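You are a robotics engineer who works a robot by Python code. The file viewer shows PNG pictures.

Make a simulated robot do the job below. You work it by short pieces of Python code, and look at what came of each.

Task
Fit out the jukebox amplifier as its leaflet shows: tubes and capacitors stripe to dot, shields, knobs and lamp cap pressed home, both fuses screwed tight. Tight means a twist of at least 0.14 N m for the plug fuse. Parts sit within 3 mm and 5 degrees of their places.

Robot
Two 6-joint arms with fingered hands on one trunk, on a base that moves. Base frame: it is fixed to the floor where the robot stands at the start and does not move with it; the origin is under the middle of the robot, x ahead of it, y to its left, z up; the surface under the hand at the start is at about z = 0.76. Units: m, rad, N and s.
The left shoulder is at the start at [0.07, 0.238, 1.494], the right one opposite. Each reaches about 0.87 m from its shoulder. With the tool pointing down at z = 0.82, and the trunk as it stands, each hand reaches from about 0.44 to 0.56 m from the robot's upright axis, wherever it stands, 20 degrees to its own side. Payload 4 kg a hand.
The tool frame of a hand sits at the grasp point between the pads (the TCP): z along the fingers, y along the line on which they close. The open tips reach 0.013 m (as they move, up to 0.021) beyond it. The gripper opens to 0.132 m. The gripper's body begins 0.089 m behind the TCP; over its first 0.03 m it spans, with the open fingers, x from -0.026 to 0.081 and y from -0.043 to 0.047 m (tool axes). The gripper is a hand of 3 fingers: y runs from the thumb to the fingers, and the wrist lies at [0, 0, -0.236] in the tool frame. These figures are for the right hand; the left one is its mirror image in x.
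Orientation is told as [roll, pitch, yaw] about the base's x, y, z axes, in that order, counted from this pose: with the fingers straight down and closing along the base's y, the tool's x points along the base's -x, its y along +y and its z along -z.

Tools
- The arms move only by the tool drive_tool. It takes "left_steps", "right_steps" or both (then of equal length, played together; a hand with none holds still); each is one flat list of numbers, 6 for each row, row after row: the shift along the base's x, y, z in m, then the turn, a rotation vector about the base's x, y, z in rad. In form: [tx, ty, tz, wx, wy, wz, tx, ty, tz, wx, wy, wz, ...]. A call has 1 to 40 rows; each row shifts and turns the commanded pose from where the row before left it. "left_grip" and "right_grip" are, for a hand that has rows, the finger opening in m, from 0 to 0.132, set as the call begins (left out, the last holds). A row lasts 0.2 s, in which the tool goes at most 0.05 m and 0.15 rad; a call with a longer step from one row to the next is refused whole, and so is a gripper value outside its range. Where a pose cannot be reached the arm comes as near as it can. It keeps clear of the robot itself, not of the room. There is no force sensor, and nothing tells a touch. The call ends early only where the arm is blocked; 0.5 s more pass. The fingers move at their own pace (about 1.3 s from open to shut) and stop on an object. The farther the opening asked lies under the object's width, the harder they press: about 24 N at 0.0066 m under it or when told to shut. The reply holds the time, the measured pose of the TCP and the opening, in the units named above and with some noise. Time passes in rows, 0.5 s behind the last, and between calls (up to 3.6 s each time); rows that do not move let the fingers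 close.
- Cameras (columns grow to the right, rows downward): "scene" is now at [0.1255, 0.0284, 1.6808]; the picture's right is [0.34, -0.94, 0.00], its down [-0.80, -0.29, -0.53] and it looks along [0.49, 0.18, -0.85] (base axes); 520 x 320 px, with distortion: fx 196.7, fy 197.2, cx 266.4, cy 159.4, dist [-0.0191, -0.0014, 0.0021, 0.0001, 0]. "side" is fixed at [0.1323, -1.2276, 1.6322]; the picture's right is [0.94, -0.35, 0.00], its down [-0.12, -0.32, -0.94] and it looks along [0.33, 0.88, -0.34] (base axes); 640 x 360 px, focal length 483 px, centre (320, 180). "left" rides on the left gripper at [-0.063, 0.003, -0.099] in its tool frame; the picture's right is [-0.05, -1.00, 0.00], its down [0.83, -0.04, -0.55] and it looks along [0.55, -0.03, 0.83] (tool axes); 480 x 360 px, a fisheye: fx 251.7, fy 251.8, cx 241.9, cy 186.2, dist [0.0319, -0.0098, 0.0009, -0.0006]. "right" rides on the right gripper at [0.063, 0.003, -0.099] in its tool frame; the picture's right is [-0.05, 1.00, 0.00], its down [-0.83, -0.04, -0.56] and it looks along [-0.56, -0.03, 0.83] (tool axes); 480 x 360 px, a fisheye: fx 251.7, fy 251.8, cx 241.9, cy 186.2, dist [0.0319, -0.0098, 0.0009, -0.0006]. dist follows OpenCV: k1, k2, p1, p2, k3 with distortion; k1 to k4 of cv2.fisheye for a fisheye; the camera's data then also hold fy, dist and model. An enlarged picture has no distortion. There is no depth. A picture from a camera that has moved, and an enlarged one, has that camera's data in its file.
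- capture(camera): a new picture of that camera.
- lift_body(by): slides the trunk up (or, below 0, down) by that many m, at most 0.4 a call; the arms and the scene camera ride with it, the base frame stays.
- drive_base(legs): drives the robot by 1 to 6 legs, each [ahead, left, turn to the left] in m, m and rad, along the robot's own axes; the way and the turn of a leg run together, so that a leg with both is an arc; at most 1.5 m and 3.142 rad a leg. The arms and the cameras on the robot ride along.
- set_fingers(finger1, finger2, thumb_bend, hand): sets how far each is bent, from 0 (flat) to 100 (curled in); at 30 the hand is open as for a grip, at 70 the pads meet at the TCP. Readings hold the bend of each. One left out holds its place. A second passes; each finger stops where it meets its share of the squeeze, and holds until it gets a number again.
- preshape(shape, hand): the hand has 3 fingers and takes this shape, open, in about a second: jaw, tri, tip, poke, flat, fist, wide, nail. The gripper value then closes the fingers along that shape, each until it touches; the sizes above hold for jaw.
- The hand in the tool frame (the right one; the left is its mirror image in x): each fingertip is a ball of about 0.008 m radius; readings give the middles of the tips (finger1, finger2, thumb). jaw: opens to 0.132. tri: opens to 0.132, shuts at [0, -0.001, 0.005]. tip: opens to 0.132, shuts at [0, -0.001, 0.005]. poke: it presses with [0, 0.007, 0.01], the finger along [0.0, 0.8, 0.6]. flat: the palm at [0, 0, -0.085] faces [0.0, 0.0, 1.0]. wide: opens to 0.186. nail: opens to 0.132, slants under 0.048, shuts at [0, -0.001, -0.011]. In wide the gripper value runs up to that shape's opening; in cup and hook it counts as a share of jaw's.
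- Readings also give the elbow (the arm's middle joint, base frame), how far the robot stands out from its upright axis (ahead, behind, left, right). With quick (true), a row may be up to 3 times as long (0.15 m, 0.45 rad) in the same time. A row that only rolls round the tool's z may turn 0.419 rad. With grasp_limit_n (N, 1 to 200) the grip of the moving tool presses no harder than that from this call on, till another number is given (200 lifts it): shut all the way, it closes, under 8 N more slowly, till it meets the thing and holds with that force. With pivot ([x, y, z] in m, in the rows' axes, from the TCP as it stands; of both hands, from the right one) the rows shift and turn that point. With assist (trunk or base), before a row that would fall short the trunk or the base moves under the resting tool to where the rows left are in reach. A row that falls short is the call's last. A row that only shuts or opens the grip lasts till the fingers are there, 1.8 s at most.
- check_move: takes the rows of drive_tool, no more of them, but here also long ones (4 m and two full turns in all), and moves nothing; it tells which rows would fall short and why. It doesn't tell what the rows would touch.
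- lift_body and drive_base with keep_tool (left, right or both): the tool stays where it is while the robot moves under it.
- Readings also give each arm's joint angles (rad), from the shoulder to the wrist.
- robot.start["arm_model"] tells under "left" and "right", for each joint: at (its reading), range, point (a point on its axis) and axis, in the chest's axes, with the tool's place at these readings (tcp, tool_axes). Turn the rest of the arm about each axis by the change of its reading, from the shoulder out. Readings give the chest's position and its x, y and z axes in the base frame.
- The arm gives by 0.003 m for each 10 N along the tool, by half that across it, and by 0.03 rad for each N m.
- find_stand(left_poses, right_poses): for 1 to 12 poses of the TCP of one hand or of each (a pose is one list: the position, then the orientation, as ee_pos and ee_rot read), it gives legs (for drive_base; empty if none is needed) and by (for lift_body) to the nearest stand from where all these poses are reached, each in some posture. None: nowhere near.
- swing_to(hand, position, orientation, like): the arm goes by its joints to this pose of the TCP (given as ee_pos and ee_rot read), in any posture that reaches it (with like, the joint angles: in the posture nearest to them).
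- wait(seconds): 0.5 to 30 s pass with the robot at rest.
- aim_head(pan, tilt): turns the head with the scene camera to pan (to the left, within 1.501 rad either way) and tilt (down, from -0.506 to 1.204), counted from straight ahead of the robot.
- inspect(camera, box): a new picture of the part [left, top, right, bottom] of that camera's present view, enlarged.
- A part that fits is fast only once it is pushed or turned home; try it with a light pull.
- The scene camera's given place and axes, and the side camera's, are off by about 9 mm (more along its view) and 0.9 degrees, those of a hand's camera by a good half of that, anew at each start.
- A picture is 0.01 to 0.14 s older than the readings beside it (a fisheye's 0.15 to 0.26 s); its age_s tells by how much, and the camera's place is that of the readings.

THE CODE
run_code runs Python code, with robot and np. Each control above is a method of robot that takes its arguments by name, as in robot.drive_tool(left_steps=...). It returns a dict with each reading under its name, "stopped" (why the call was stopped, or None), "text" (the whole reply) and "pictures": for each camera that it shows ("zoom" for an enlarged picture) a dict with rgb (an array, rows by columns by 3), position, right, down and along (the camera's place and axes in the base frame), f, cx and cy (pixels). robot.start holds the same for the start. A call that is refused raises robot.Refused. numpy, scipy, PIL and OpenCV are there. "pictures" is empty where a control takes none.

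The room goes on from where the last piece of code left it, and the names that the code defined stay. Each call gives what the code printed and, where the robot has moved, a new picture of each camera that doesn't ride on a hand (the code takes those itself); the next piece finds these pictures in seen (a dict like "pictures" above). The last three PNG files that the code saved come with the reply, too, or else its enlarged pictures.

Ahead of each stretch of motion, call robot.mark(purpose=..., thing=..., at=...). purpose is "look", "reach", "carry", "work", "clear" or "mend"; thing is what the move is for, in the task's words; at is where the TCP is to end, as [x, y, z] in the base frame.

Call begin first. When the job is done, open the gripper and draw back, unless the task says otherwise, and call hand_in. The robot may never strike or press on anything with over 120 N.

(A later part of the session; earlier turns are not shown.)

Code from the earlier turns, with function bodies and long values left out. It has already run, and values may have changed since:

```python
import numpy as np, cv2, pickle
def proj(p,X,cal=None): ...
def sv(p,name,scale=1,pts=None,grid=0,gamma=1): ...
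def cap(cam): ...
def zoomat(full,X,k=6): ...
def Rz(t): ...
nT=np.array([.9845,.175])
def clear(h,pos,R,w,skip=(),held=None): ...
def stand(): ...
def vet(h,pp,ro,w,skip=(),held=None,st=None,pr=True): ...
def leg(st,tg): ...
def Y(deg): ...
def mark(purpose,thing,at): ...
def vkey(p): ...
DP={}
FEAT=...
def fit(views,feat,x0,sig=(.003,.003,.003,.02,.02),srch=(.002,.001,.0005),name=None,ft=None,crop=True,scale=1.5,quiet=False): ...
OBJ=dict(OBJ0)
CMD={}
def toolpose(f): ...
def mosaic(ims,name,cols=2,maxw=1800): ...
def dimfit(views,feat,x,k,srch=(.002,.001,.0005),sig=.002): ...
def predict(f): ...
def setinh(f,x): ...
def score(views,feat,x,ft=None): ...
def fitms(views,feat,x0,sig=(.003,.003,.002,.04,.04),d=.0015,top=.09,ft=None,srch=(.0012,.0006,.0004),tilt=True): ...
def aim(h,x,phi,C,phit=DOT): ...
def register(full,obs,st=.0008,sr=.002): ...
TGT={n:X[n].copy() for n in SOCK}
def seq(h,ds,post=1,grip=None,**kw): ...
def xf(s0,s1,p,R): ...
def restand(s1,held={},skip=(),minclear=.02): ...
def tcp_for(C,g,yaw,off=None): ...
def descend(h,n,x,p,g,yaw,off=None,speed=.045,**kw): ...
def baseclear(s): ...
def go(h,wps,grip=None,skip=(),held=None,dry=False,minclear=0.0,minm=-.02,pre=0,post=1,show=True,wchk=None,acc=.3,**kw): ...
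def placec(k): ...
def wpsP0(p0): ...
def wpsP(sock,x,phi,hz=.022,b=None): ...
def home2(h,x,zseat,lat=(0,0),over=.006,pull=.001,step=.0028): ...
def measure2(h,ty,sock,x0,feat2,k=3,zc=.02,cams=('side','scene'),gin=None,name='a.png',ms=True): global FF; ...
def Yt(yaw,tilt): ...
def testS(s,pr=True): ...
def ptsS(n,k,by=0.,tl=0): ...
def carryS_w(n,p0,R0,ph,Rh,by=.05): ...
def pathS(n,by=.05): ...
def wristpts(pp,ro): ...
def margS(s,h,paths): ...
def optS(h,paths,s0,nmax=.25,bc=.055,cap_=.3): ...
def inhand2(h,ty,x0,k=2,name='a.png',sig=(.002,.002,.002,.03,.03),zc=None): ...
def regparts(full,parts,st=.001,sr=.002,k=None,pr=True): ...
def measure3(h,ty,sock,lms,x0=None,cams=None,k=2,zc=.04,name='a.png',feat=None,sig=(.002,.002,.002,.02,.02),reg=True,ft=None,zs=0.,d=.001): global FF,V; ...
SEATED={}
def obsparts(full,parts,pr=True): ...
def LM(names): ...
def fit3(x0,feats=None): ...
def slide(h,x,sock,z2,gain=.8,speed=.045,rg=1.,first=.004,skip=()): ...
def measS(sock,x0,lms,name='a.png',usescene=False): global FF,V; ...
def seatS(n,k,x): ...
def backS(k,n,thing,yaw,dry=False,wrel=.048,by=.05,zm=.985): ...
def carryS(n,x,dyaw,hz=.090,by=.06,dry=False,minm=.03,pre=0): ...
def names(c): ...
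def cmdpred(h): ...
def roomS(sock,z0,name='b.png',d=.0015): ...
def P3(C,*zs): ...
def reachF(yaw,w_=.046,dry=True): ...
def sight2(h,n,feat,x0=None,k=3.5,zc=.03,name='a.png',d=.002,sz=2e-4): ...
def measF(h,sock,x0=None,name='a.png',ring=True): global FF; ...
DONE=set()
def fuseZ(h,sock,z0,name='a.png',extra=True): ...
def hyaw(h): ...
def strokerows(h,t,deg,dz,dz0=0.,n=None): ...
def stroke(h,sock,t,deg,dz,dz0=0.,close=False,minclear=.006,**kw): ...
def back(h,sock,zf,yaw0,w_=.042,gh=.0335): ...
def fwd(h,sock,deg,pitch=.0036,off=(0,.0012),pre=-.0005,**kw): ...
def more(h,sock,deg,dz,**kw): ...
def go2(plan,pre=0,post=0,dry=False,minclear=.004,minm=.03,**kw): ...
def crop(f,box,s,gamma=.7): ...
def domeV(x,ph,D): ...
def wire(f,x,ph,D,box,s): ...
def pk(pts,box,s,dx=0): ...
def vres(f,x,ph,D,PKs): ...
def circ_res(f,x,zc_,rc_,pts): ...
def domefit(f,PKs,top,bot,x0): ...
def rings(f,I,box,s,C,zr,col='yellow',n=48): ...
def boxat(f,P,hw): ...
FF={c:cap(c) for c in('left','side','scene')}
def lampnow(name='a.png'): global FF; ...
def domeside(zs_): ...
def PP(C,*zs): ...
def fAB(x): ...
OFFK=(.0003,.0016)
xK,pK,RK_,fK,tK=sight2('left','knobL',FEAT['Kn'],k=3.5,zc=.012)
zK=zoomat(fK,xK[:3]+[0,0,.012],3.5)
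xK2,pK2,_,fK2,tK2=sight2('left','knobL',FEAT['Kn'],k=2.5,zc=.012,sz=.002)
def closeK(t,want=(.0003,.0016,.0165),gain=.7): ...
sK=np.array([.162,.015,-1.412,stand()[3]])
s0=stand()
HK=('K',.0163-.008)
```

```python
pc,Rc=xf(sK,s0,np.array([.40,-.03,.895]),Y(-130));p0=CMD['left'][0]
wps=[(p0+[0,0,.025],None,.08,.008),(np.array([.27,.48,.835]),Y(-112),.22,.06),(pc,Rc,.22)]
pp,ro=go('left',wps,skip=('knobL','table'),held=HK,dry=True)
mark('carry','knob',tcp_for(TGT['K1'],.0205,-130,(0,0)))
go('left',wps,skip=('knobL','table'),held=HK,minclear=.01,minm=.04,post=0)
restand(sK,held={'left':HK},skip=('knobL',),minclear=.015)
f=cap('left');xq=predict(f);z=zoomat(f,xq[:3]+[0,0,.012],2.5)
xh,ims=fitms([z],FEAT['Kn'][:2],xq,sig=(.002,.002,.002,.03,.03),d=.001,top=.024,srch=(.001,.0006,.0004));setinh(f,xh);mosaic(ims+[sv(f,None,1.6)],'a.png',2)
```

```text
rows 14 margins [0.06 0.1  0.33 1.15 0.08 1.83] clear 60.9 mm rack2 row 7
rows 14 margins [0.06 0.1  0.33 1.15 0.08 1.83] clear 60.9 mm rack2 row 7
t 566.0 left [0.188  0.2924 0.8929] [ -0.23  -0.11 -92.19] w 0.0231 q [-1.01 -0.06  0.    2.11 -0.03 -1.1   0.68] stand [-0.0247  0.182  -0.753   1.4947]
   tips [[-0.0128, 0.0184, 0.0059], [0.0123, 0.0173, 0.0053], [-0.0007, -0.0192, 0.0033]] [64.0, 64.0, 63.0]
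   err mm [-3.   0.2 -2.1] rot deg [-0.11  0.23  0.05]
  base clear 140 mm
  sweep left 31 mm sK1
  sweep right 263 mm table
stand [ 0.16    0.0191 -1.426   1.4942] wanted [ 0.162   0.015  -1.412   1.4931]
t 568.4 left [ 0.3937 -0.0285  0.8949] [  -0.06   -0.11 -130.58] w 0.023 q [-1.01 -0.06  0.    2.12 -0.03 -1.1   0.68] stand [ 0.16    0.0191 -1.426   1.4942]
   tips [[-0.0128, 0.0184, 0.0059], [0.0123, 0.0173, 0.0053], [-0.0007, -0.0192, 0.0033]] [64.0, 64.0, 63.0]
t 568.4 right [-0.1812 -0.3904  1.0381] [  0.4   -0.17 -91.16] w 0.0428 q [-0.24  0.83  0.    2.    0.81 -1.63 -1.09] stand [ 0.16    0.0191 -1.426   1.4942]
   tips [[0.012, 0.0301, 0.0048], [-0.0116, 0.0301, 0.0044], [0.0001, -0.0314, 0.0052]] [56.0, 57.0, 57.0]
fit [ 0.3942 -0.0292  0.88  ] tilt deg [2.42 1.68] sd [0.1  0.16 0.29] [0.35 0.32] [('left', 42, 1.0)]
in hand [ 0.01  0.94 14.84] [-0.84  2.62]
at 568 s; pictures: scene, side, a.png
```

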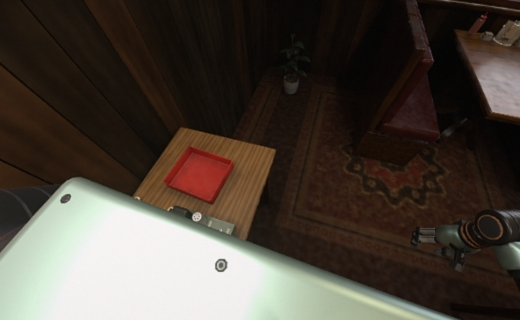

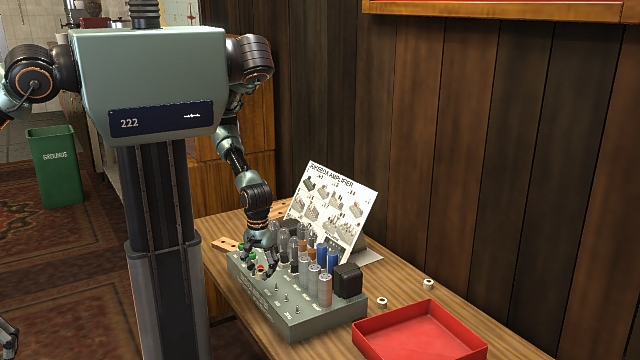

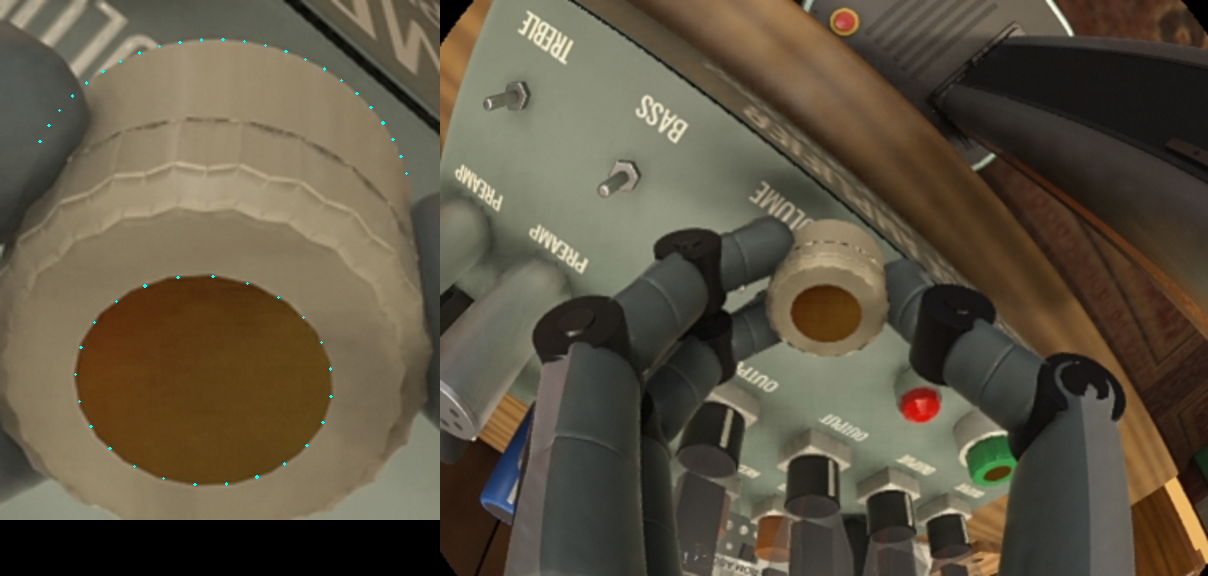

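```python
def lmK(sock):
    P_=LM([k for k in('K1','K2','K3') if k!=sock and k not in DONE])+LM(['O4','O3'] if sock=='K1' else ['O4'] if sock=='K2' else [])
    P_+=[(k,FEAT['Kt'],SEATED[k],.0238) for k in('K1','K2','K3') if k in DONE]
    if sock=='K1': P_+=[('F2',FEAT['Ft'],TGT['F2']+[0,0,-.0187],.036),('Lc',FEAT['Lc'][:2],TGT['L']+[0,0,.004],.007)]
    return P_
def measK(sock,name='a.png',x0=None):
    global FF,ZS
    FF={c:cap(c) for c in('left','side')};fh=FF['left'];DP[vkey(fh)]=np.zeros(6)
    for it in range(2):
        obs,im0=obsparts(fh,lmK(sock),pr=it);register(fh,obs,.0015,.002)
    xq=predict(fh) if x0 is None else x0;zh=zoomat(fh,xq[:3]+[0,0,.012],2.5);ZS=zoomat(FF['side'],xq[:3]+[0,0,.006],6)
    xh,i1=fitms([zh],FEAT['Kn'][:2],xq,sig=(.002,.002,.002,.03,.03),d=.001,top=.024,srch=(.001,.0006,.0004));setinh(fh,xh)
    xs_,_=fit([ZS],FEAT['Kt'],xh,sig=(.002,.0002,.002,1e-4,1e-4),srch=(.0012,.0006,.0004),quiet=True)
    x,_=fit([zh,ZS],FEAT['Kn'][:2],xh,sig=(.002,.002,.002,.03,.03),srch=(.0008,.0004),ft=[FEAT['Kn'][:2],FEAT['Kt']],quiet=True)
    o=lambda x:((x[:3]-TGT[sock])*1000).round(2)
    print('hand-only',o(xh),'side-only',o(xs_),'BOTH',o(x),'tilt',np.degrees(xh[3:]).round(2),'cmd z',CMD['left'][0][2].round(4))
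    b=boxat(ZS,(xq[:3]+TGT[sock])/2+[0,0,.012],55)
    I=rings(ZS,rings(ZS,crop(ZS,b,6,.8),b,6,TGT[sock],[(.004,.003),(.0205,.003)],n=16),b,6,xh,[(0,.016),(.0238,.0089)],'cyan',n=36)
    mosaic([I,sv(zoomat(fh,xq[:3]+[0,0,.002],2),None,1.3)]+[i.resize((200,int(200*i.height/i.width))) for i in [i1[0]]]+[i.resize((200,int(200*i.height/i.width))) for i in im0],name,5);return xh,xs_,x
ph_,Rh_=aim('left',cmdpred('left'),None,TGT['K1']+[0,0,.027])
go('left',[(ph_+[-.004,0,.012],Rh_,.12,.01),(ph_,None,.06)],skip=('knobL','sK1'),held=HK,minclear=.006,minm=.04,post=2)
xh,xs_,x=measK('K1')
```

```text
rows 5 margins [0.14 0.09 0.4  2.82 0.7  2.22] clear 17.1 mm iS1 row 5
t 570.1 left [ 0.4368 -0.0313  0.8713] [   2.41   -0.92 -130.69] w 0.0231 q [-0.98  0.12  0.    2.03  0.06 -1.    0.79] stand [ 0.1603  0.0188 -1.424   1.4929]
   tips [[-0.0128, 0.0184, 0.0059], [0.0119, 0.0172, 0.0037], [-0.0007, -0.0192, 0.0033]] [64.0, 65.0, 63.0]
   err mm [-0.8  0.7 -0.5] rot deg [0.08 0.22 0.13]
 reg left 4 [ 0.48  1.33 -0.58  1.08 -0.48 -2.79] rms 0.74
left K2(0.6,-0.1|0.59) K3(-0.1,-0.1|0.63) O4(-0.3,-0.0|0.73) O3(-0.0,0.1|0.83) F2(1.1,0.1|0.00) Lc(0.2,1.5|0.18)
 reg left 4 [ 0.54  1.2  -0.61  1.29 -0.56 -2.39] rms 0.77
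fit [ 0.4382 -0.0327  0.8565] tilt deg [0.09 0.38] sd [0.1  0.14 0.29] [0.33 0.31] [('left', 44, 1.0)]
in hand [-0.05  0.92 14.81] [-0.78  2.65]
hand-only [-0.45  0.54 26.5 ] side-only [-0.23  0.54 26.9 ] BOTH [-0.52  0.42 26.84] tilt [0.09 0.38] cmd z 0.8718
at 570 s; pictures: scene, side, a.png
```

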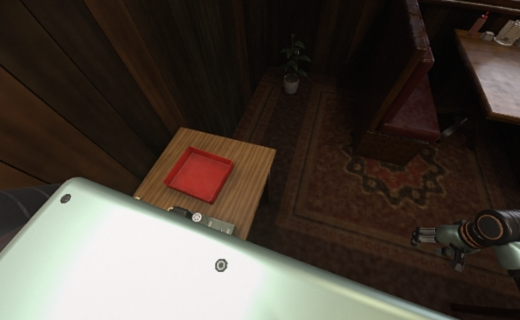

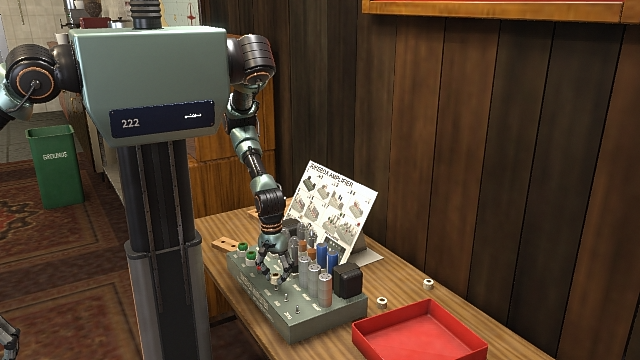

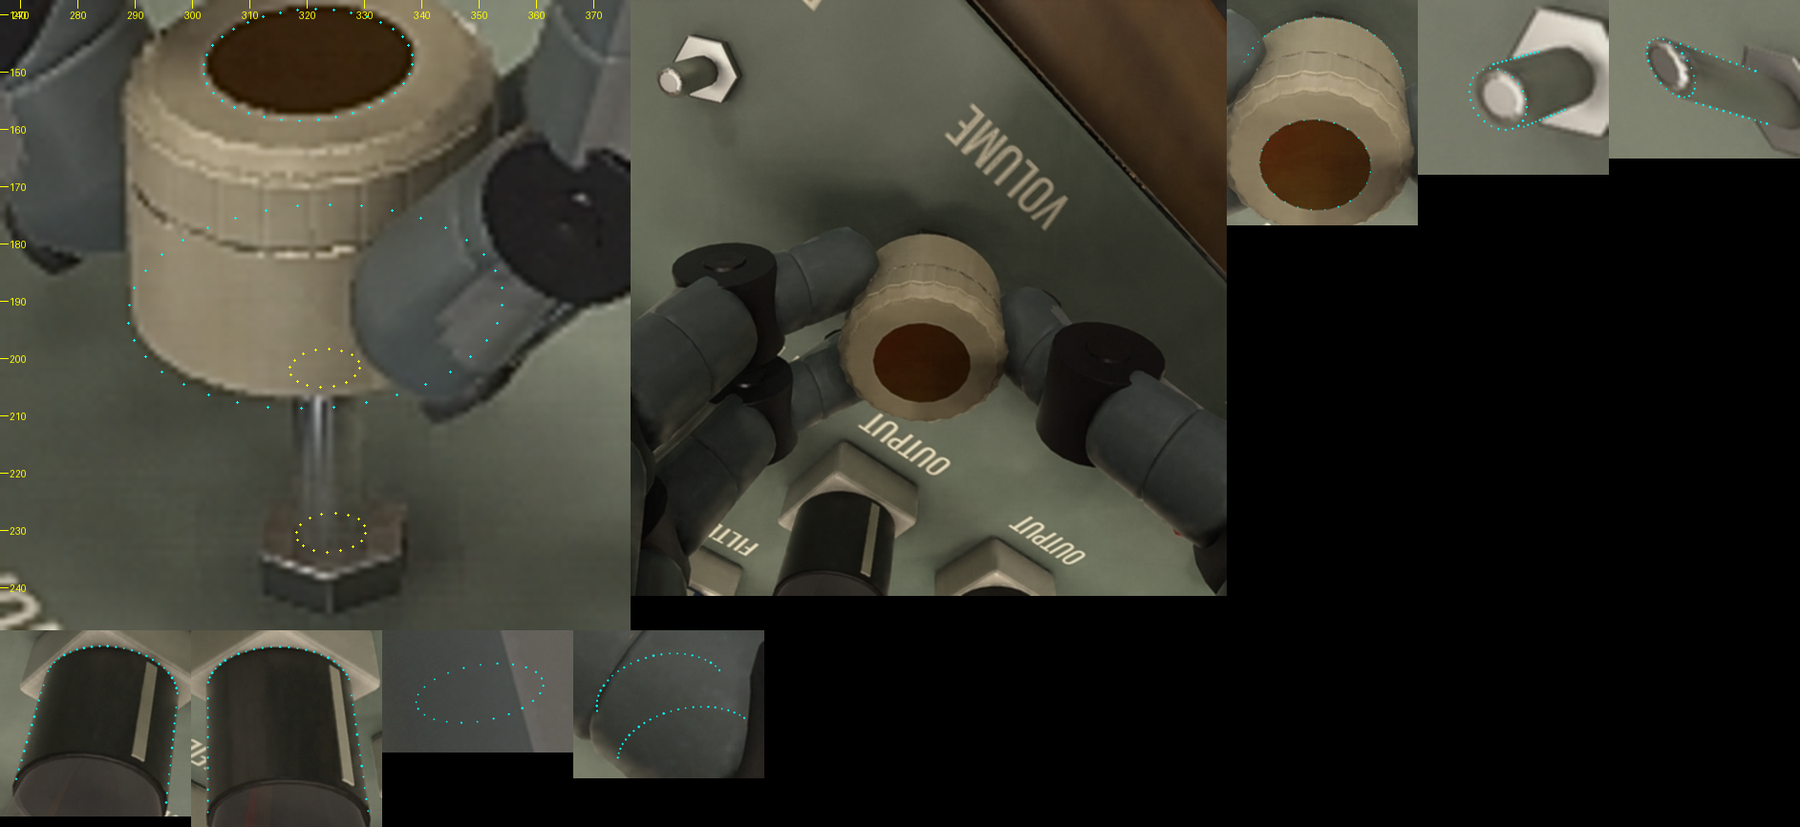

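```python
slide('left',np.r_[TGT['K1']+[-.0004,.00045,.0268],0,0],'K1',.012,gain=.85,rg=0.,first=.003,speed=.025)
xh,xs_,x=measK('K1')
```

```text
t 571.2 left [ 0.4381 -0.0332  0.8555] [   2.41   -0.92 -130.69] w 0.0227 q [-0.95  0.12  0.    1.97  0.06 -0.97  0.78] stand [ 0.1603  0.0188 -1.424   1.4929]
   tips [[-0.0122, 0.0182, 0.0055], [0.0119, 0.0172, 0.0037], [-0.001, -0.0203, 0.0046]] [64.0, 65.0, 63.0]
   moved mm [  1.3  -1.9 -15.8] err [ 0.2 -0.8 -1.5] rot [0.08 0.22 0.13]
 reg left 4 [ 1.23  0.16 -0.03 -0.19 -0.35  1.3 ] rms 1.82
left K2(0.2,-0.0|0.58) K3(-0.5,-0.1|0.70) O4(-1.1,0.6|0.70) O3(-1.0,0.9|0.72) F2(0.0,0.0|0.00) Lc(-1.2,0.6|0.19)
 reg left 4 [ 2.06  0.   -0.38  0.34 -0.61 -1.46] rms 0.72
fit [ 0.4389 -0.033   0.842 ] tilt deg [ 0.25 -1.49] sd [0.1  0.14 0.29] [0.34 0.31] [('left', 44, 0.98)]
in hand [ 0.19  0.41 14.84] [-2.09  1.28]
hand-only [ 0.19  0.27 11.99] side-only [ 0.01  0.27 11.78] BOTH [ 0.24  0.31 11.79] tilt [ 0.25 -1.49] cmd z 0.857
at 571 s; pictures: scene, side, a.png
```

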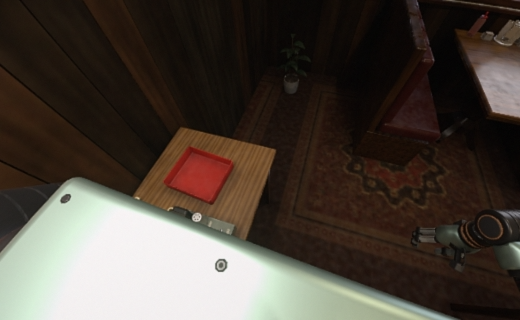

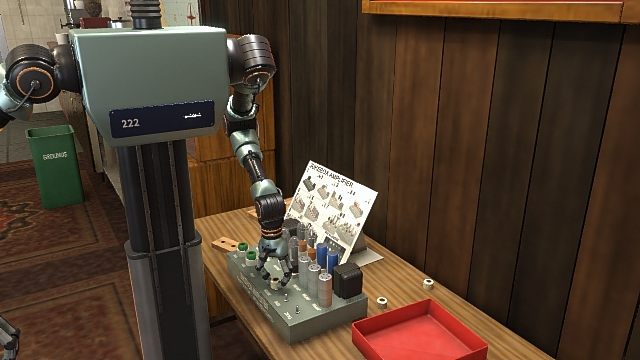

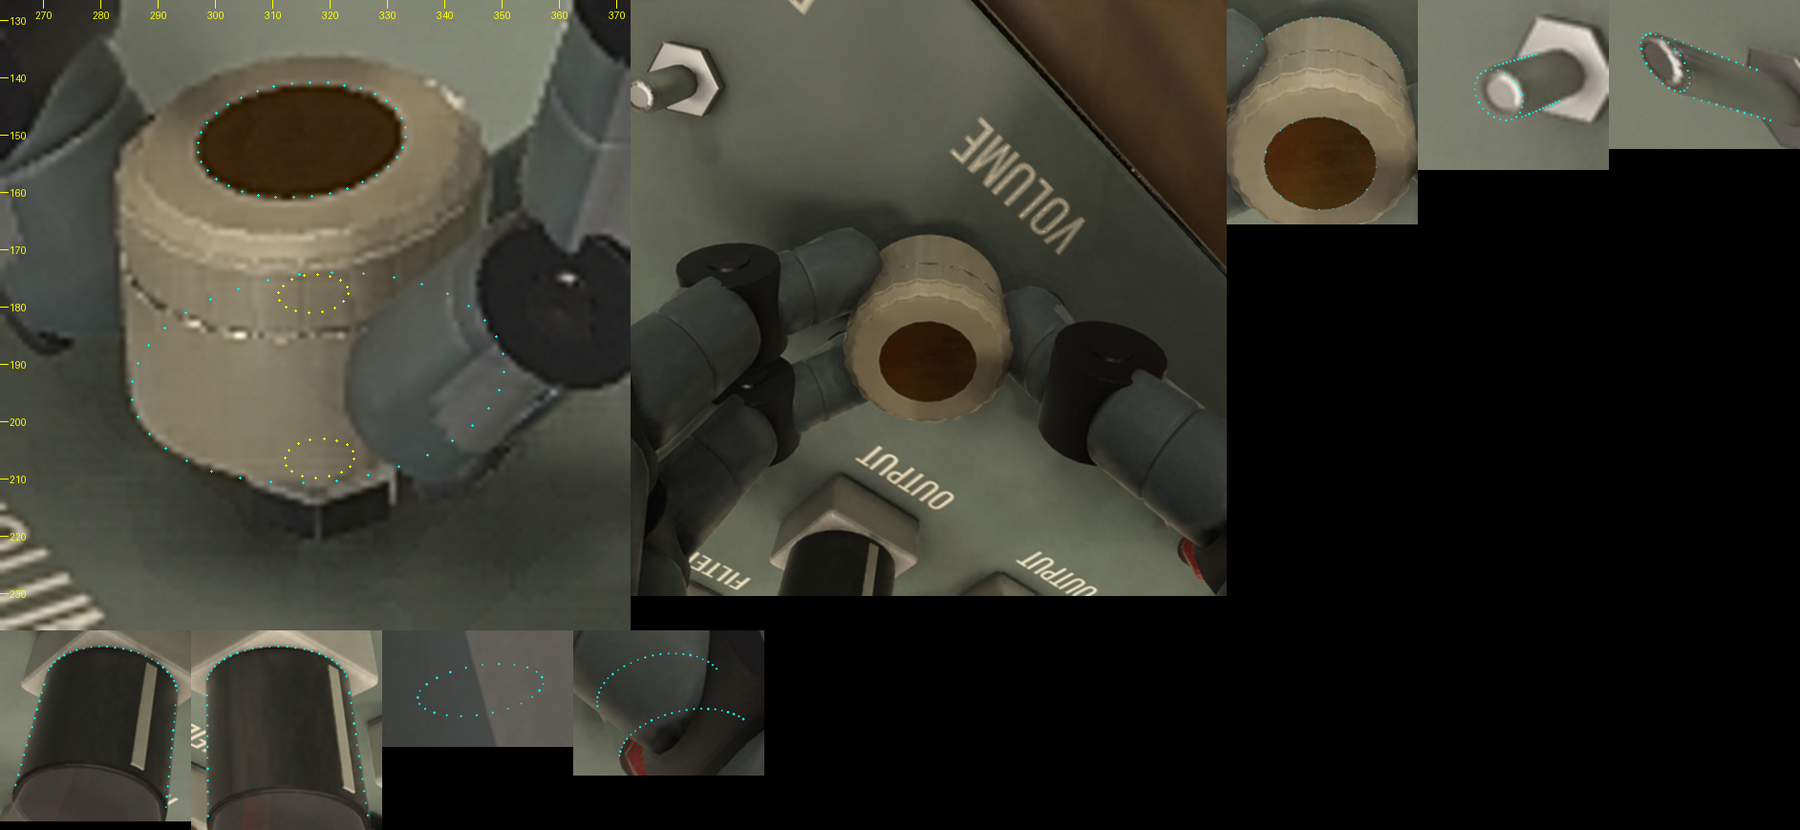

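```python
mark('work','knob',CMD['left'][0]-[0,0,.008])
zcK=CMD['left'][0][2]
seq('left',[((-.0003,.0001,-.006),2),((0,0,-.009),3),((0,0,0),1)],post=0)
xh,xs_,x=measK('K1')
```

```text
t 572.6 left [ 0.4372 -0.032   0.8494] [   2.46   -0.92 -130.69] w 0.0241 q [-0.94  0.11  0.    1.94  0.06 -0.96  0.78] stand [ 0.1603  0.0189 -1.424   1.4942]
   tips [[-0.0125, 0.0178, 0.0032], [0.0119, 0.0172, 0.0037], [-0.0002, -0.0195, 0.0027]] [64.0, 65.0, 63.0]
   moved mm [-0.9  1.2 -6.1] err [-0.4  0.3  7.4] rot [0.04 0.17 0.13]
 reg left 4 [-0.07  1.52  0.82  0.08  0.26 -0.14] rms 2.41
left K2(0.2,-0.5|0.61) K3(0.2,-0.8|0.52) O4(2.0,1.1|0.56) O3(-0.5,-0.6|0.55) F2(0.0,0.0|0.00) Lc(-0.3,1.6|0.18)
 reg left 4 [-0.04  1.79  0.34  0.99  0.32 -0.24] rms 1.98
fit [ 0.4387 -0.033   0.8385] tilt deg [ 0.08 -0.56] sd [0.1  0.14 0.28] [0.34 0.31] [('left', 43, 1.0)]
in hand [ 0.12  0.53 12.96] [-1.4   2.02]
hand-only [-0.02  0.21  8.55] side-only [0.45 0.21 7.4 ] BOTH [0.24 0.61 7.23] tilt [ 0.08 -0.56] cmd z 0.842
at 573 s; pictures: scene, side, a.png
```

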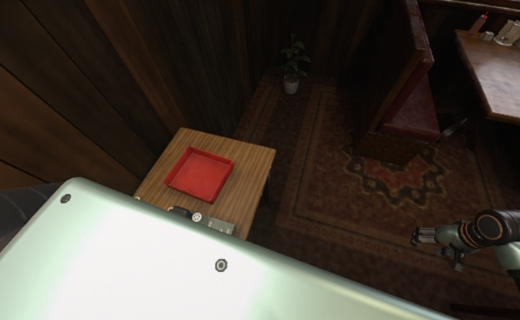

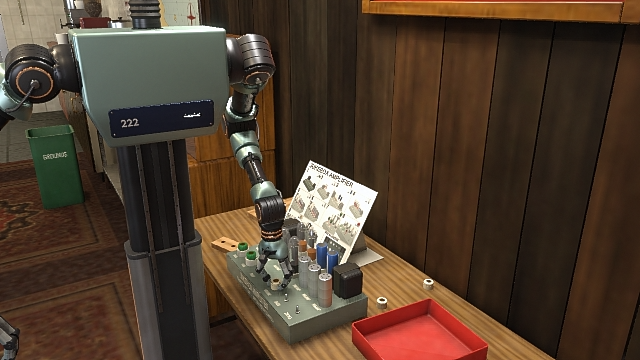

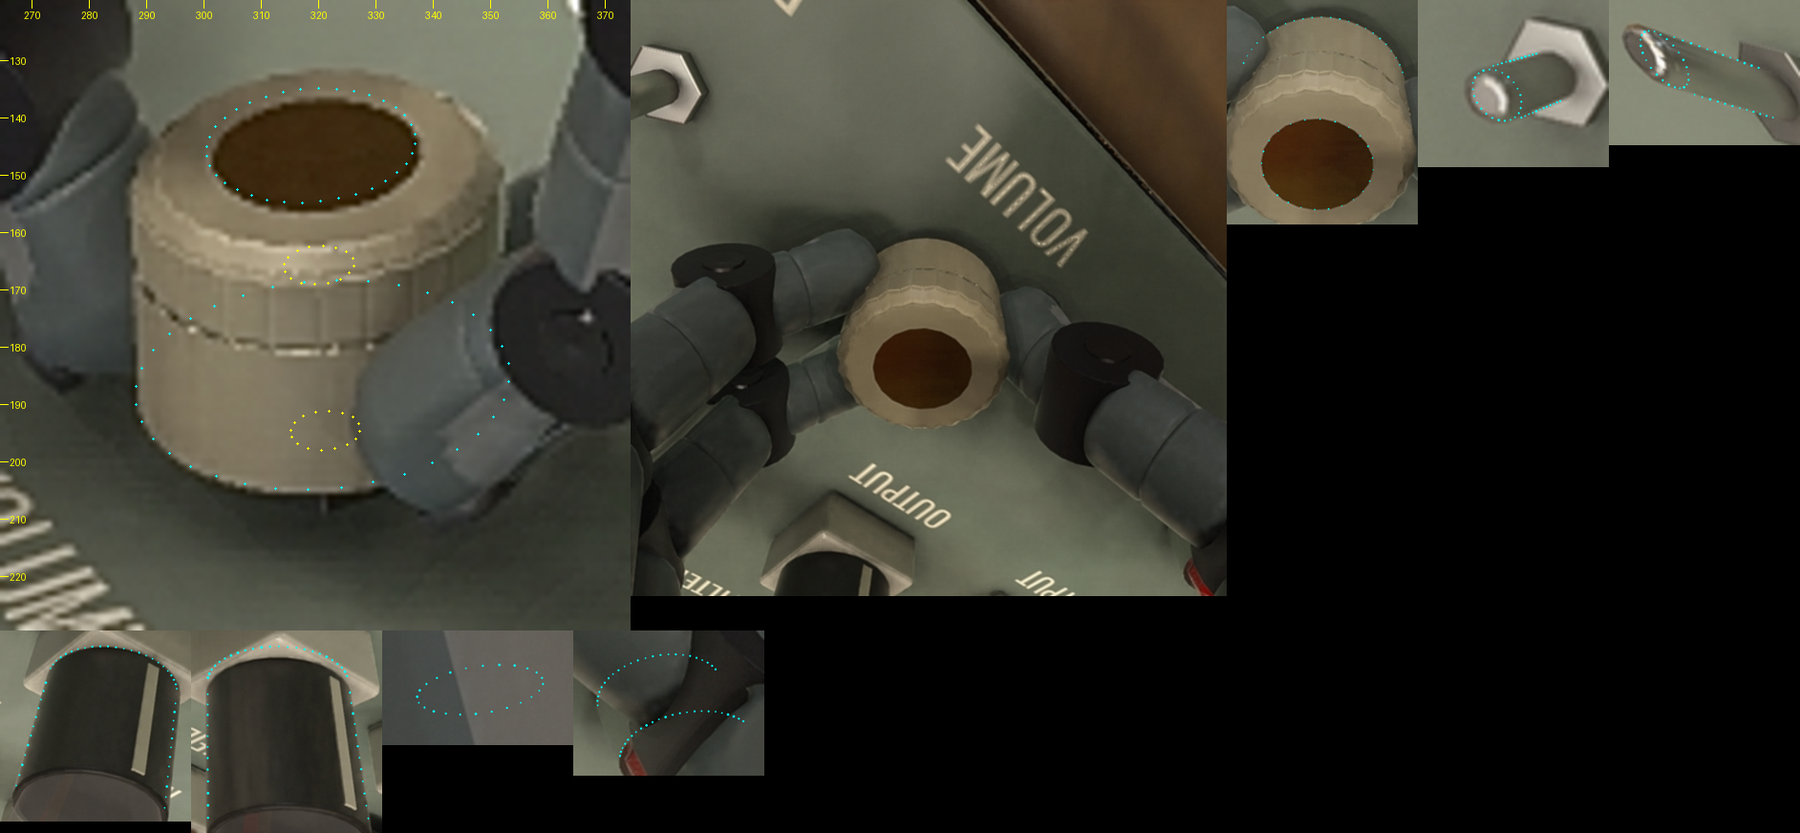

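```python
def sideK(sock,z0=.007,name=None):
    z=zoomat(cap('side'),TGT[sock]+[0,0,.016],6);best=[]
    for dz in np.arange(-.004,.0041,.001):
        xx,_=fit([z],FEAT['Kt'],np.r_[TGT[sock]+[0,0,z0+dz],0,0],sig=(.0006,.0001,.003,1e-4,1e-4),srch=(.0008,.0004),quiet=True);best.append((score([z],FEAT['Kt'],xx),xx))
    sc,xx=max(best,key=lambda t:t[0]);print(sock,'side: base at mm',((xx[:3]-TGT[sock])*1000).round(2),'score',round(sc,1))
    b=boxat(z,TGT[sock]+[0,0,.016],55);I=rings(z,crop(z,b,6,.8),b,6,xx,[(0,.016),(.0238,.0089),(.015,.016)],'cyan',n=24)
    if name: I.save(name)
    return xx,I
xa,I1=sideK('K1')
seq('left',[((0,0,-.004),2),((0,0,0),1)],post=0)
xb,I2=sideK('K1');mosaic([I1,I2],'a.png',2)
```

```text
K1 side: base at mm [ 0.15 -0.    7.47] score 22.9
t 573.2 left [ 0.4367 -0.0329  0.8494] [   2.81   -0.97 -130.63] w 0.0253 q [-0.93  0.11  0.    1.93  0.06 -0.95  0.78] stand [ 0.1603  0.0189 -1.424   1.4924]
   tips [[-0.0125, 0.0178, 0.0032], [0.0119, 0.018, 0.0026], [-0.0002, -0.0195, 0.0027]] [64.0, 65.0, 63.0]
   moved mm [-0.5 -0.9  0. ] err [-0.9 -0.6 11.4] rot [-0.22 -0.05  0.19]
K1 side: base at mm [ 0.19 -0.    7.5 ] score 22.9
at 573 s; pictures: scene, side, a.png
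```

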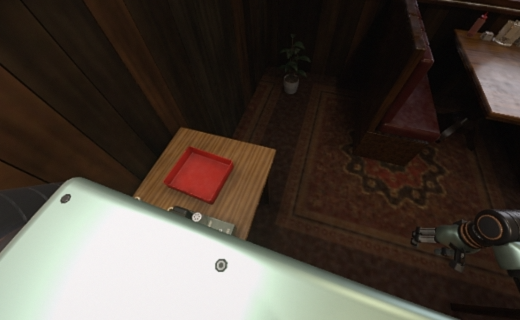

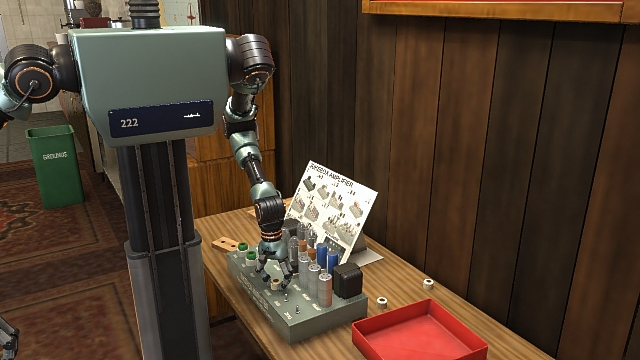

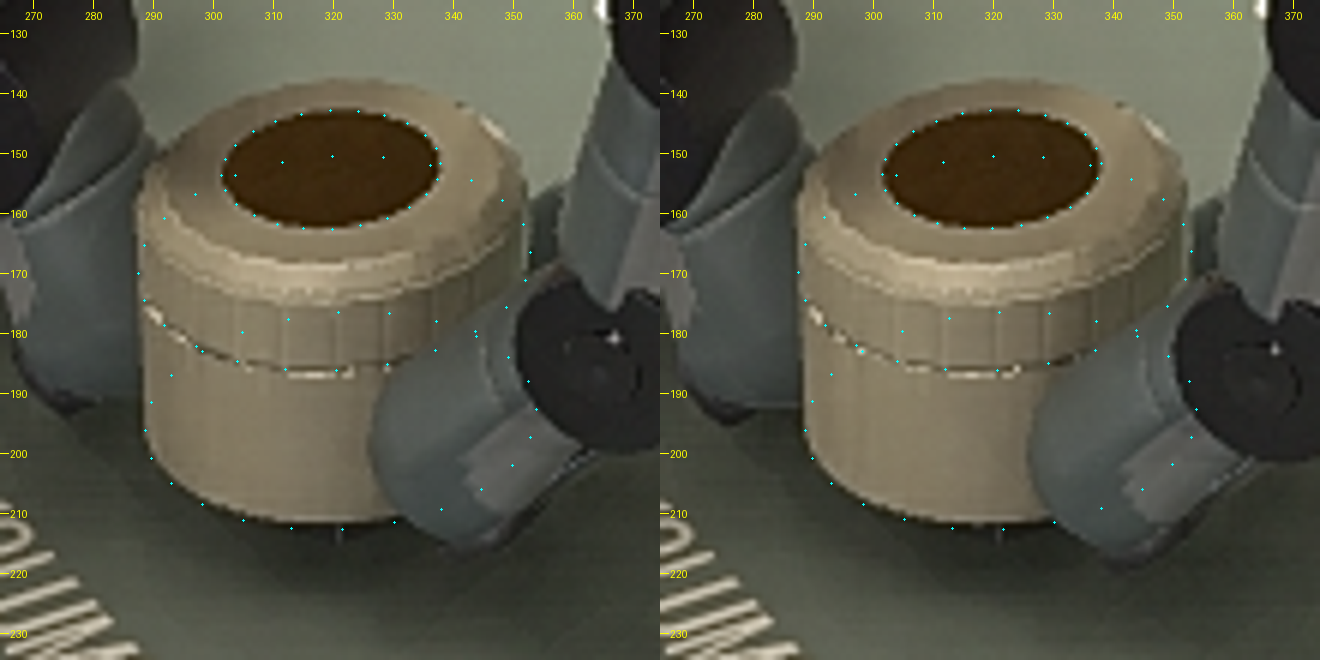

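```python
seq('left',[((0,0,.854-CMD['left'][0][2]),4)],post=1)
xc_,I3=sideK('K1')
f=cap('left');xq=predict(f);z=zoomat(f,xq[:3]+[0,0,.012],2.5)
xh,ims=fitms([z],FEAT['Kn'][:2],xq,sig=(.002,.002,.002,.03,.03),d=.001,top=.024,srch=(.001,.0006,.0004));setinh(f,xh)
print('knob base if the hand were free, mm',(cmdpred('left')[2]-.83)*1000);I3.save('a.png')
```

```text
t 574.7 left [ 0.4373 -0.0322  0.8544] [   2.41   -1.03 -130.63] w 0.0235 q [-0.95  0.12  0.    1.96  0.06 -0.97  0.78] stand [ 0.1602  0.0188 -1.424   1.4934]
   tips [[-0.0123, 0.0183, 0.005], [0.0122, 0.0172, 0.0047], [-0.0002, -0.0195, 0.0027]] [64.0, 65.0, 63.0]
   moved mm [0.6 0.7 5. ] err [-0.3  0.1  0.4] rot [-0.01  0.29  0.18]
K1 side: base at mm [ 0.27 -0.   11.69] score 21.9
fit [ 0.4377 -0.0324  0.8425] tilt deg [-0.04  0.83] sd [0.1  0.13 0.28] [0.33 0.31] [('left', 44, 1.0)]
in hand [-0.18  0.52 13.56] [-0.38  2.89]
knob base if the hand were free, mm 10.482728753200998
at 575 s; pictures: scene, side, a.png
```

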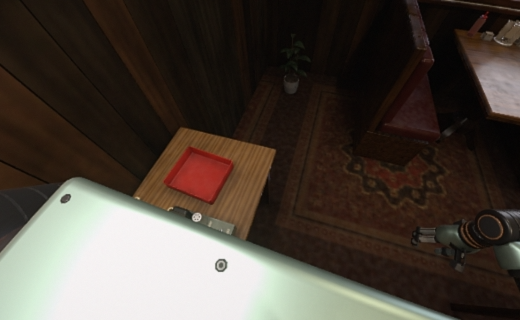

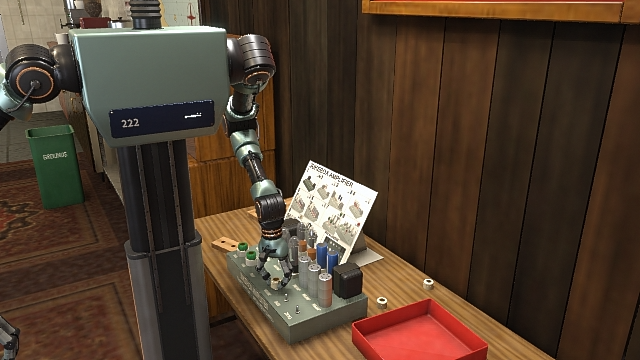

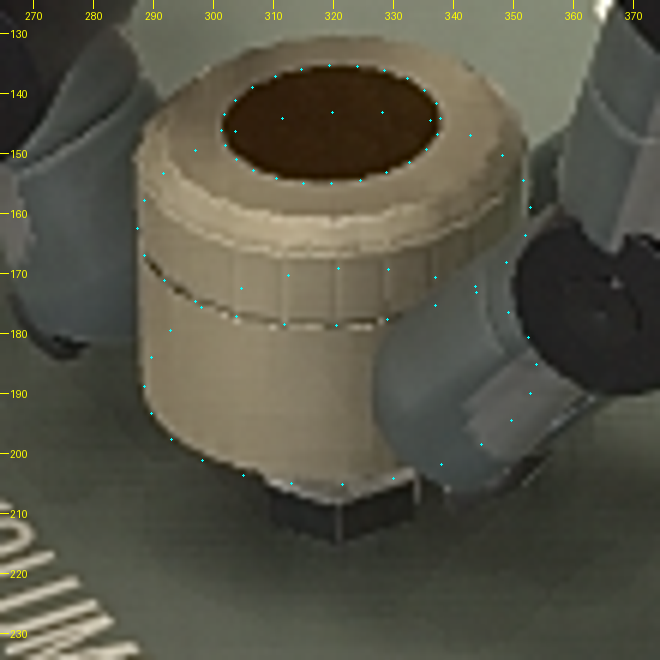

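```python
def zavg(n=8):
    o=[]
    for i in range(n):
        r=robot.capture(camera='left');o.append(np.r_[r['left_ee_pos'],r['pictures']['left']['position']] if 'left_ee_pos' in r else np.r_[r['pictures']['left']['position']])
    return np.array(o),r
o,r=zavg();print(o);print([k for k in r.keys()]);print(r['text'][:1500])
```

```text
[[ 0.3968 -0.0769  0.9562]
 [ 0.3968 -0.0769  0.9562]
 [ 0.3968 -0.0769  0.9562]
 [ 0.3968 -0.0769  0.9562]
 [ 0.3968 -0.0769  0.9562]
 [ 0.3968 -0.0769  0.9562]
 [ 0.3968 -0.0769  0.9562]
 [ 0.3968 -0.0769  0.9562]]
['stopped', 'text', 'taken', 'pictures']
taken
at 575 s; pictures: none, as the robot has not moved
```

```python
mark('work','knob',np.r_[CMD['left'][0][:2],.85])
zside0=zoomat(cap('side'),TGT['K1']+[0,0,.07],6)
seq('left',[((0,0,.841-CMD['left'][0][2]),4),((0,0,0),2),((0,0,.8507-.841),3)],post=1)
xc_,I3=sideK('K1')
f=cap('left');xq=predict(f);z=zoomat(f,xq[:3]+[0,0,.012],2.5)
xh,ims=fitms([z],FEAT['Kn'][:2],xq,sig=(.002,.002,.002,.03,.03),d=.001,top=.024,srch=(.001,.0006,.0004));setinh(f,xh)
print('knob base if the hand were free, mm',(cmdpred('left')[2]-.83)*1000)
zside1=zoomat(cap('side'),TGT['K1']+[0,0,.07],6)
def shift(a,b,P,hw=22):
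    bx=boxat(a,P,hw);A=a['rgb'][bx[1]:bx[3],bx[0]:bx[2]].astype(np.float32);B=b['rgb'][max(0,bx[1]-25):bx[3]+25,bx[0]-12:bx[2]+12].astype(np.float32)
    up=lambda M:cv2.resize(M,None,fx=8,fy=8,interpolation=cv2.INTER_CUBIC);r=cv2.matchTemplate(up(B),up(A),cv2.TM_CCOEFF_NORMED);j,i=np.unravel_index(r.argmax(),r.shape)
    ppm=proj(a,P)[0][1]-proj(a,P+[0,0,.001])[0][1];return round((i/8-12)/2,2),round(-(j/8-min(25,bx[1]))/ppm,2),round(float(r.max()),3)
print('palm moved (right, up) mm',shift(zside0,zside1,TGT['K1']+[0,0,.125]),'commanded',(.8507-.854)*1000)
mosaic([I3,sv(zside1,None,1.5)],'a.png',2)
```

```text
t 576.7 left [ 0.4381 -0.0334  0.8497] [   2.41   -1.03 -130.63] w 0.0242 q [-0.94  0.11  0.    1.94  0.06 -0.96  0.78] stand [ 0.1602  0.0188 -1.426   1.493 ]
   tips [[-0.0116, 0.0182, 0.0046], [0.0122, 0.0172, 0.0047], [-0.0002, -0.0195, 0.0027]] [64.0, 65.0, 63.0]
   moved mm [ 0.8 -1.2 -4.7] err [ 0.5 -1.1 -1. ] rot [-0.01  0.29  0.18]
K1 side: base at mm [ 0.26 -0.    7.01] score 23.1
fit [ 0.4371 -0.0324  0.8382] tilt deg [0.17 0.45] sd [0.1  0.13 0.27] [0.33 0.31] [('left', 45, 0.98)]
in hand [ 0.01  0.63 12.77] [-0.79  2.87]
knob base if the hand were free, mm 7.975872535907258
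palm moved (right, up) mm (np.float64(0.12), np.float64(-5.36), 0.995) commanded -3.2999999999999696
at 577 s; pictures: scene, side, a.png
```

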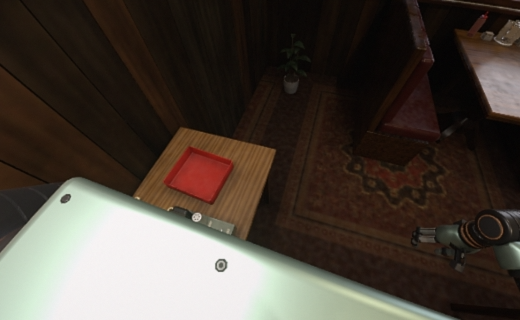

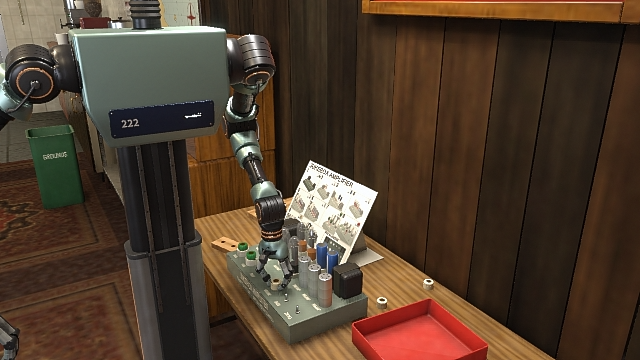

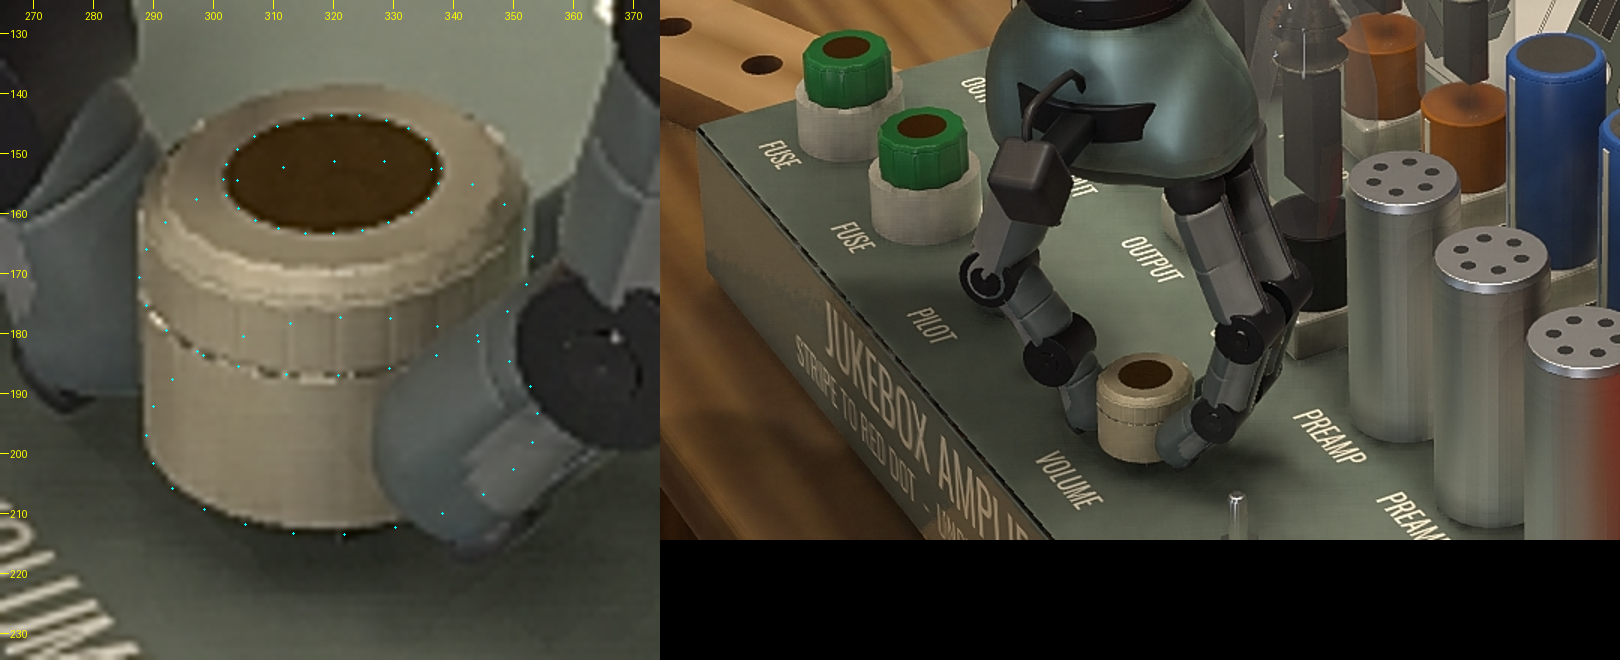

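```python
OBJ.pop('knobL');SEATED['K1']=TGT['K1']+[0,0,.007];OBJ['iK1']=('K',SEATED['K1']);DONE.add('K1')
s_now=stand();p0=CMD['left'][0];tg=tcp_for(OBJ['knobR1'][1],.017,-135,OFFK)
for pts in ([[.44,-.04,.93],[.46,-.08,.945],[.53,-.14,.95],[.62,-.16,.95],[.70,-.15,.94],[.74,-.13,.90],[.74,-.13,.86]],):
    print(ARM['left'].solve(s_now,np.array(pts),Y(-133))[1].round(2))
wA=[(p0+[0,0,.035],None,.1,.008),(np.array([.45,-.085,.945]),Y(-132),.2,.03),(np.array([.60,-.16,.955]),None,.25,.05),(np.array([.735,-.145,.94]),Y(-135),.22,.035),(tg+[0,0,.075],None,.18,.02),(tg+[0,0,.038],None,.15)]
pp,ro=go('left',wA,grip=.047,skip=('sK1','iK1','chassis'),dry=True);vet('left',pp[3:],ro[3:],.047,())
for q_,r_ in zip(pp,ro): print(q_.round(3),'%.0f %s'%(clear('left',q_,r_.as_matrix(),.047)[0]*1000,clear('left',q_,r_.as_matrix(),.047)[1]),ARM['left'].solve(s_now,q_[None],r_.as_matrix())[1].round(2))
```

```text
[[0.12 0.36 0.27 2.76 0.8 ]
 [0.23 0.47 0.25 2.67 0.67]
 [0.42 0.71 0.36 2.38 0.66]
 [0.44 0.35 0.54 2.07 0.82]
 [0.39 0.17 0.76 1.83 0.6 ]
 [0.51 0.33 0.99 1.81 0.6 ]
 [0.65 0.5  1.08 1.9  0.64]]
rows 17 margins [0.15 0.14 0.27 1.76 0.58 1.89] clear 14.5 mm iS1 row 0
rows 14 margins [0.15 0.14 0.27 1.76 0.58 1.89] clear 15.8 mm iS2 row 2
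[ 0.438 -0.032  0.851] 6 chassis [[0.21 0.26 0.57 2.82 0.66]]
[ 0.438 -0.032  0.856] 8 iK1 [[0.2  0.27 0.55 2.82 0.67]]
[ 0.438 -0.032  0.872] 9 iK1 [[0.17 0.28 0.48 2.82 0.7 ]]
[ 0.439 -0.037  0.891] 18 iK1 [[0.15 0.29 0.41 2.81 0.76]]
[ 0.443 -0.055  0.911] 27 iS1 [[0.18 0.33 0.34 2.78 0.83]]
[ 0.452 -0.08   0.937] 28 iS2 [[0.24 0.4  0.27 2.72 0.69]]
[ 0.485 -0.102  0.947] 16 iS2 [[0.31 0.61 0.27 2.57 0.65]]
[ 0.527 -0.124  0.95 ] 17 iS3 [[0.36 0.68 0.33 2.39 0.71]]
[ 0.57  -0.144  0.953] 21 iS2 [[0.4  0.49 0.41 2.23 0.79]]
[ 0.613 -0.155  0.952] 27 tr2 [[0.41 0.34 0.51 2.08 0.81]]
[ 0.655 -0.154  0.949] 23 tr2 [[0.39 0.22 0.61 1.95 0.68]]
[ 0.696 -0.149  0.944] 21 tr2 [[0.36 0.14 0.73 1.82 0.58]]
[ 0.729 -0.144  0.929] 39 tr2 [[0.43 0.2  0.87 1.76 0.58]]
[ 0.737 -0.137  0.897] 38 tr2 [[0.54 0.36 1.   1.84 0.64]]
[ 0.739 -0.131  0.863] 34 tr2 [[0.64 0.49 1.11 1.9  0.65]]
[ 0.739 -0.129  0.836] 27 tr2 [[0.72 0.57 0.91 1.95 0.64]]
[ 0.739 -0.129  0.82 ] 21 tr2 [[0.77 0.62 0.78 1.97 0.62]]
[ 0.739 -0.129  0.814] 20 tr2 [[0.79 0.63 0.74 1.98 0.62]]
at 577 s; pictures: scene, side
```

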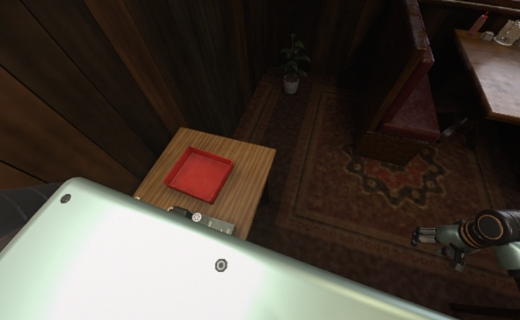

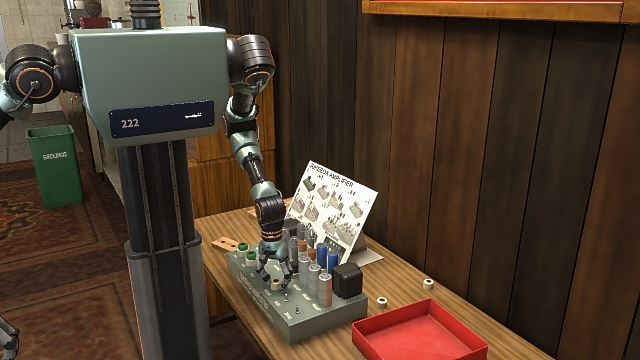

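```python
wA=[(p0+[0,0,.035],None,.1,.008),(np.array([.445,-.085,.955]),Y(-132),.2,.03),(np.array([.60,-.16,.96]),None,.25,.05),(np.array([.735,-.145,.942]),Y(-135),.22,.035),(tg+[0,0,.075],None,.18,.02),(tg+[0,0,.038],None,.15)]
pp,ro=go('left',wA,grip=.047,skip=('sK1','iK1','chassis'),dry=True);m_,c_=vet('left',pp[3:],ro[3:],.047,());assert c_>.012
mark('clear','knob',p0+[0,0,.035])
seq('left',[((0,0,0),2)],post=0,grip=.047)
mark('reach','knob',tg)
go('left',wA,skip=('sK1','iK1','chassis'),minclear=.01,post=2,minm=.05)
xK,pK,RK_,fK,tK=sight2('left','knobR1',FEAT['Kn'],k=3.5,zc=.012)
xa,I1=sideK('K1',name='b.png')
```

```text
rows 17 margins [0.15 0.11 0.24 1.75 0.56 1.86] clear 14.5 mm iS1 row 0
rows 14 margins [0.15 0.11 0.24 1.75 0.56 1.86] clear 19.2 mm iS1 row 0
t 578.1 left [ 0.4377 -0.0333  0.8493] [   2.41   -1.03 -130.63] w 0.0477 q [-0.93  0.11  0.    1.94  0.06 -0.96  0.78] stand [ 0.1603  0.0188 -1.424   1.4934]
   tips [[-0.0122, 0.0314, 0.0056], [0.0119, 0.0308, 0.0052], [-0.0003, -0.0332, 0.0044]] [56.0, 56.0, 55.0]
   moved mm [-0.4  0.1 -0.4] err [ 0.1 -1.  -1.4] rot [-0.01  0.29  0.18]
rows 17 margins [0.15 0.12 0.24 1.76 0.57 1.87] clear 14.5 mm iS1 row 0
t 582.7 left [ 0.7412 -0.1283  0.8141] [  -0.34    0.   -134.87] w 0.0477 q [-0.36  0.72  0.    1.15  0.9  -0.92  0.29] stand [ 0.1602  0.0188 -1.424   1.4937]
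   tips [[-0.0122, 0.0314, 0.0056], [0.0119, 0.0308, 0.0052], [-0.0003, -0.0332, 0.0044]] [56.0, 56.0, 55.0]
   err mm [ 1.7  0.4 -0.4] rot deg [0.24 0.24 0.13]
fit [ 0.7395 -0.1291  0.7596] tilt deg [ 0. -0.] sd [0.06 0.07 0.17] [0.01 0.01] [('left', 65, 0.89)]
part in tool [-0.49  0.62 55.82] tool [ 0.7397 -0.1285  0.8154] cmd [ 0.7395 -0.1287  0.8145]
K1 side: base at mm [ 0.09 -0.    7.09] score 22.1
at 583 s; pictures: scene, side, a.png, b.png
```

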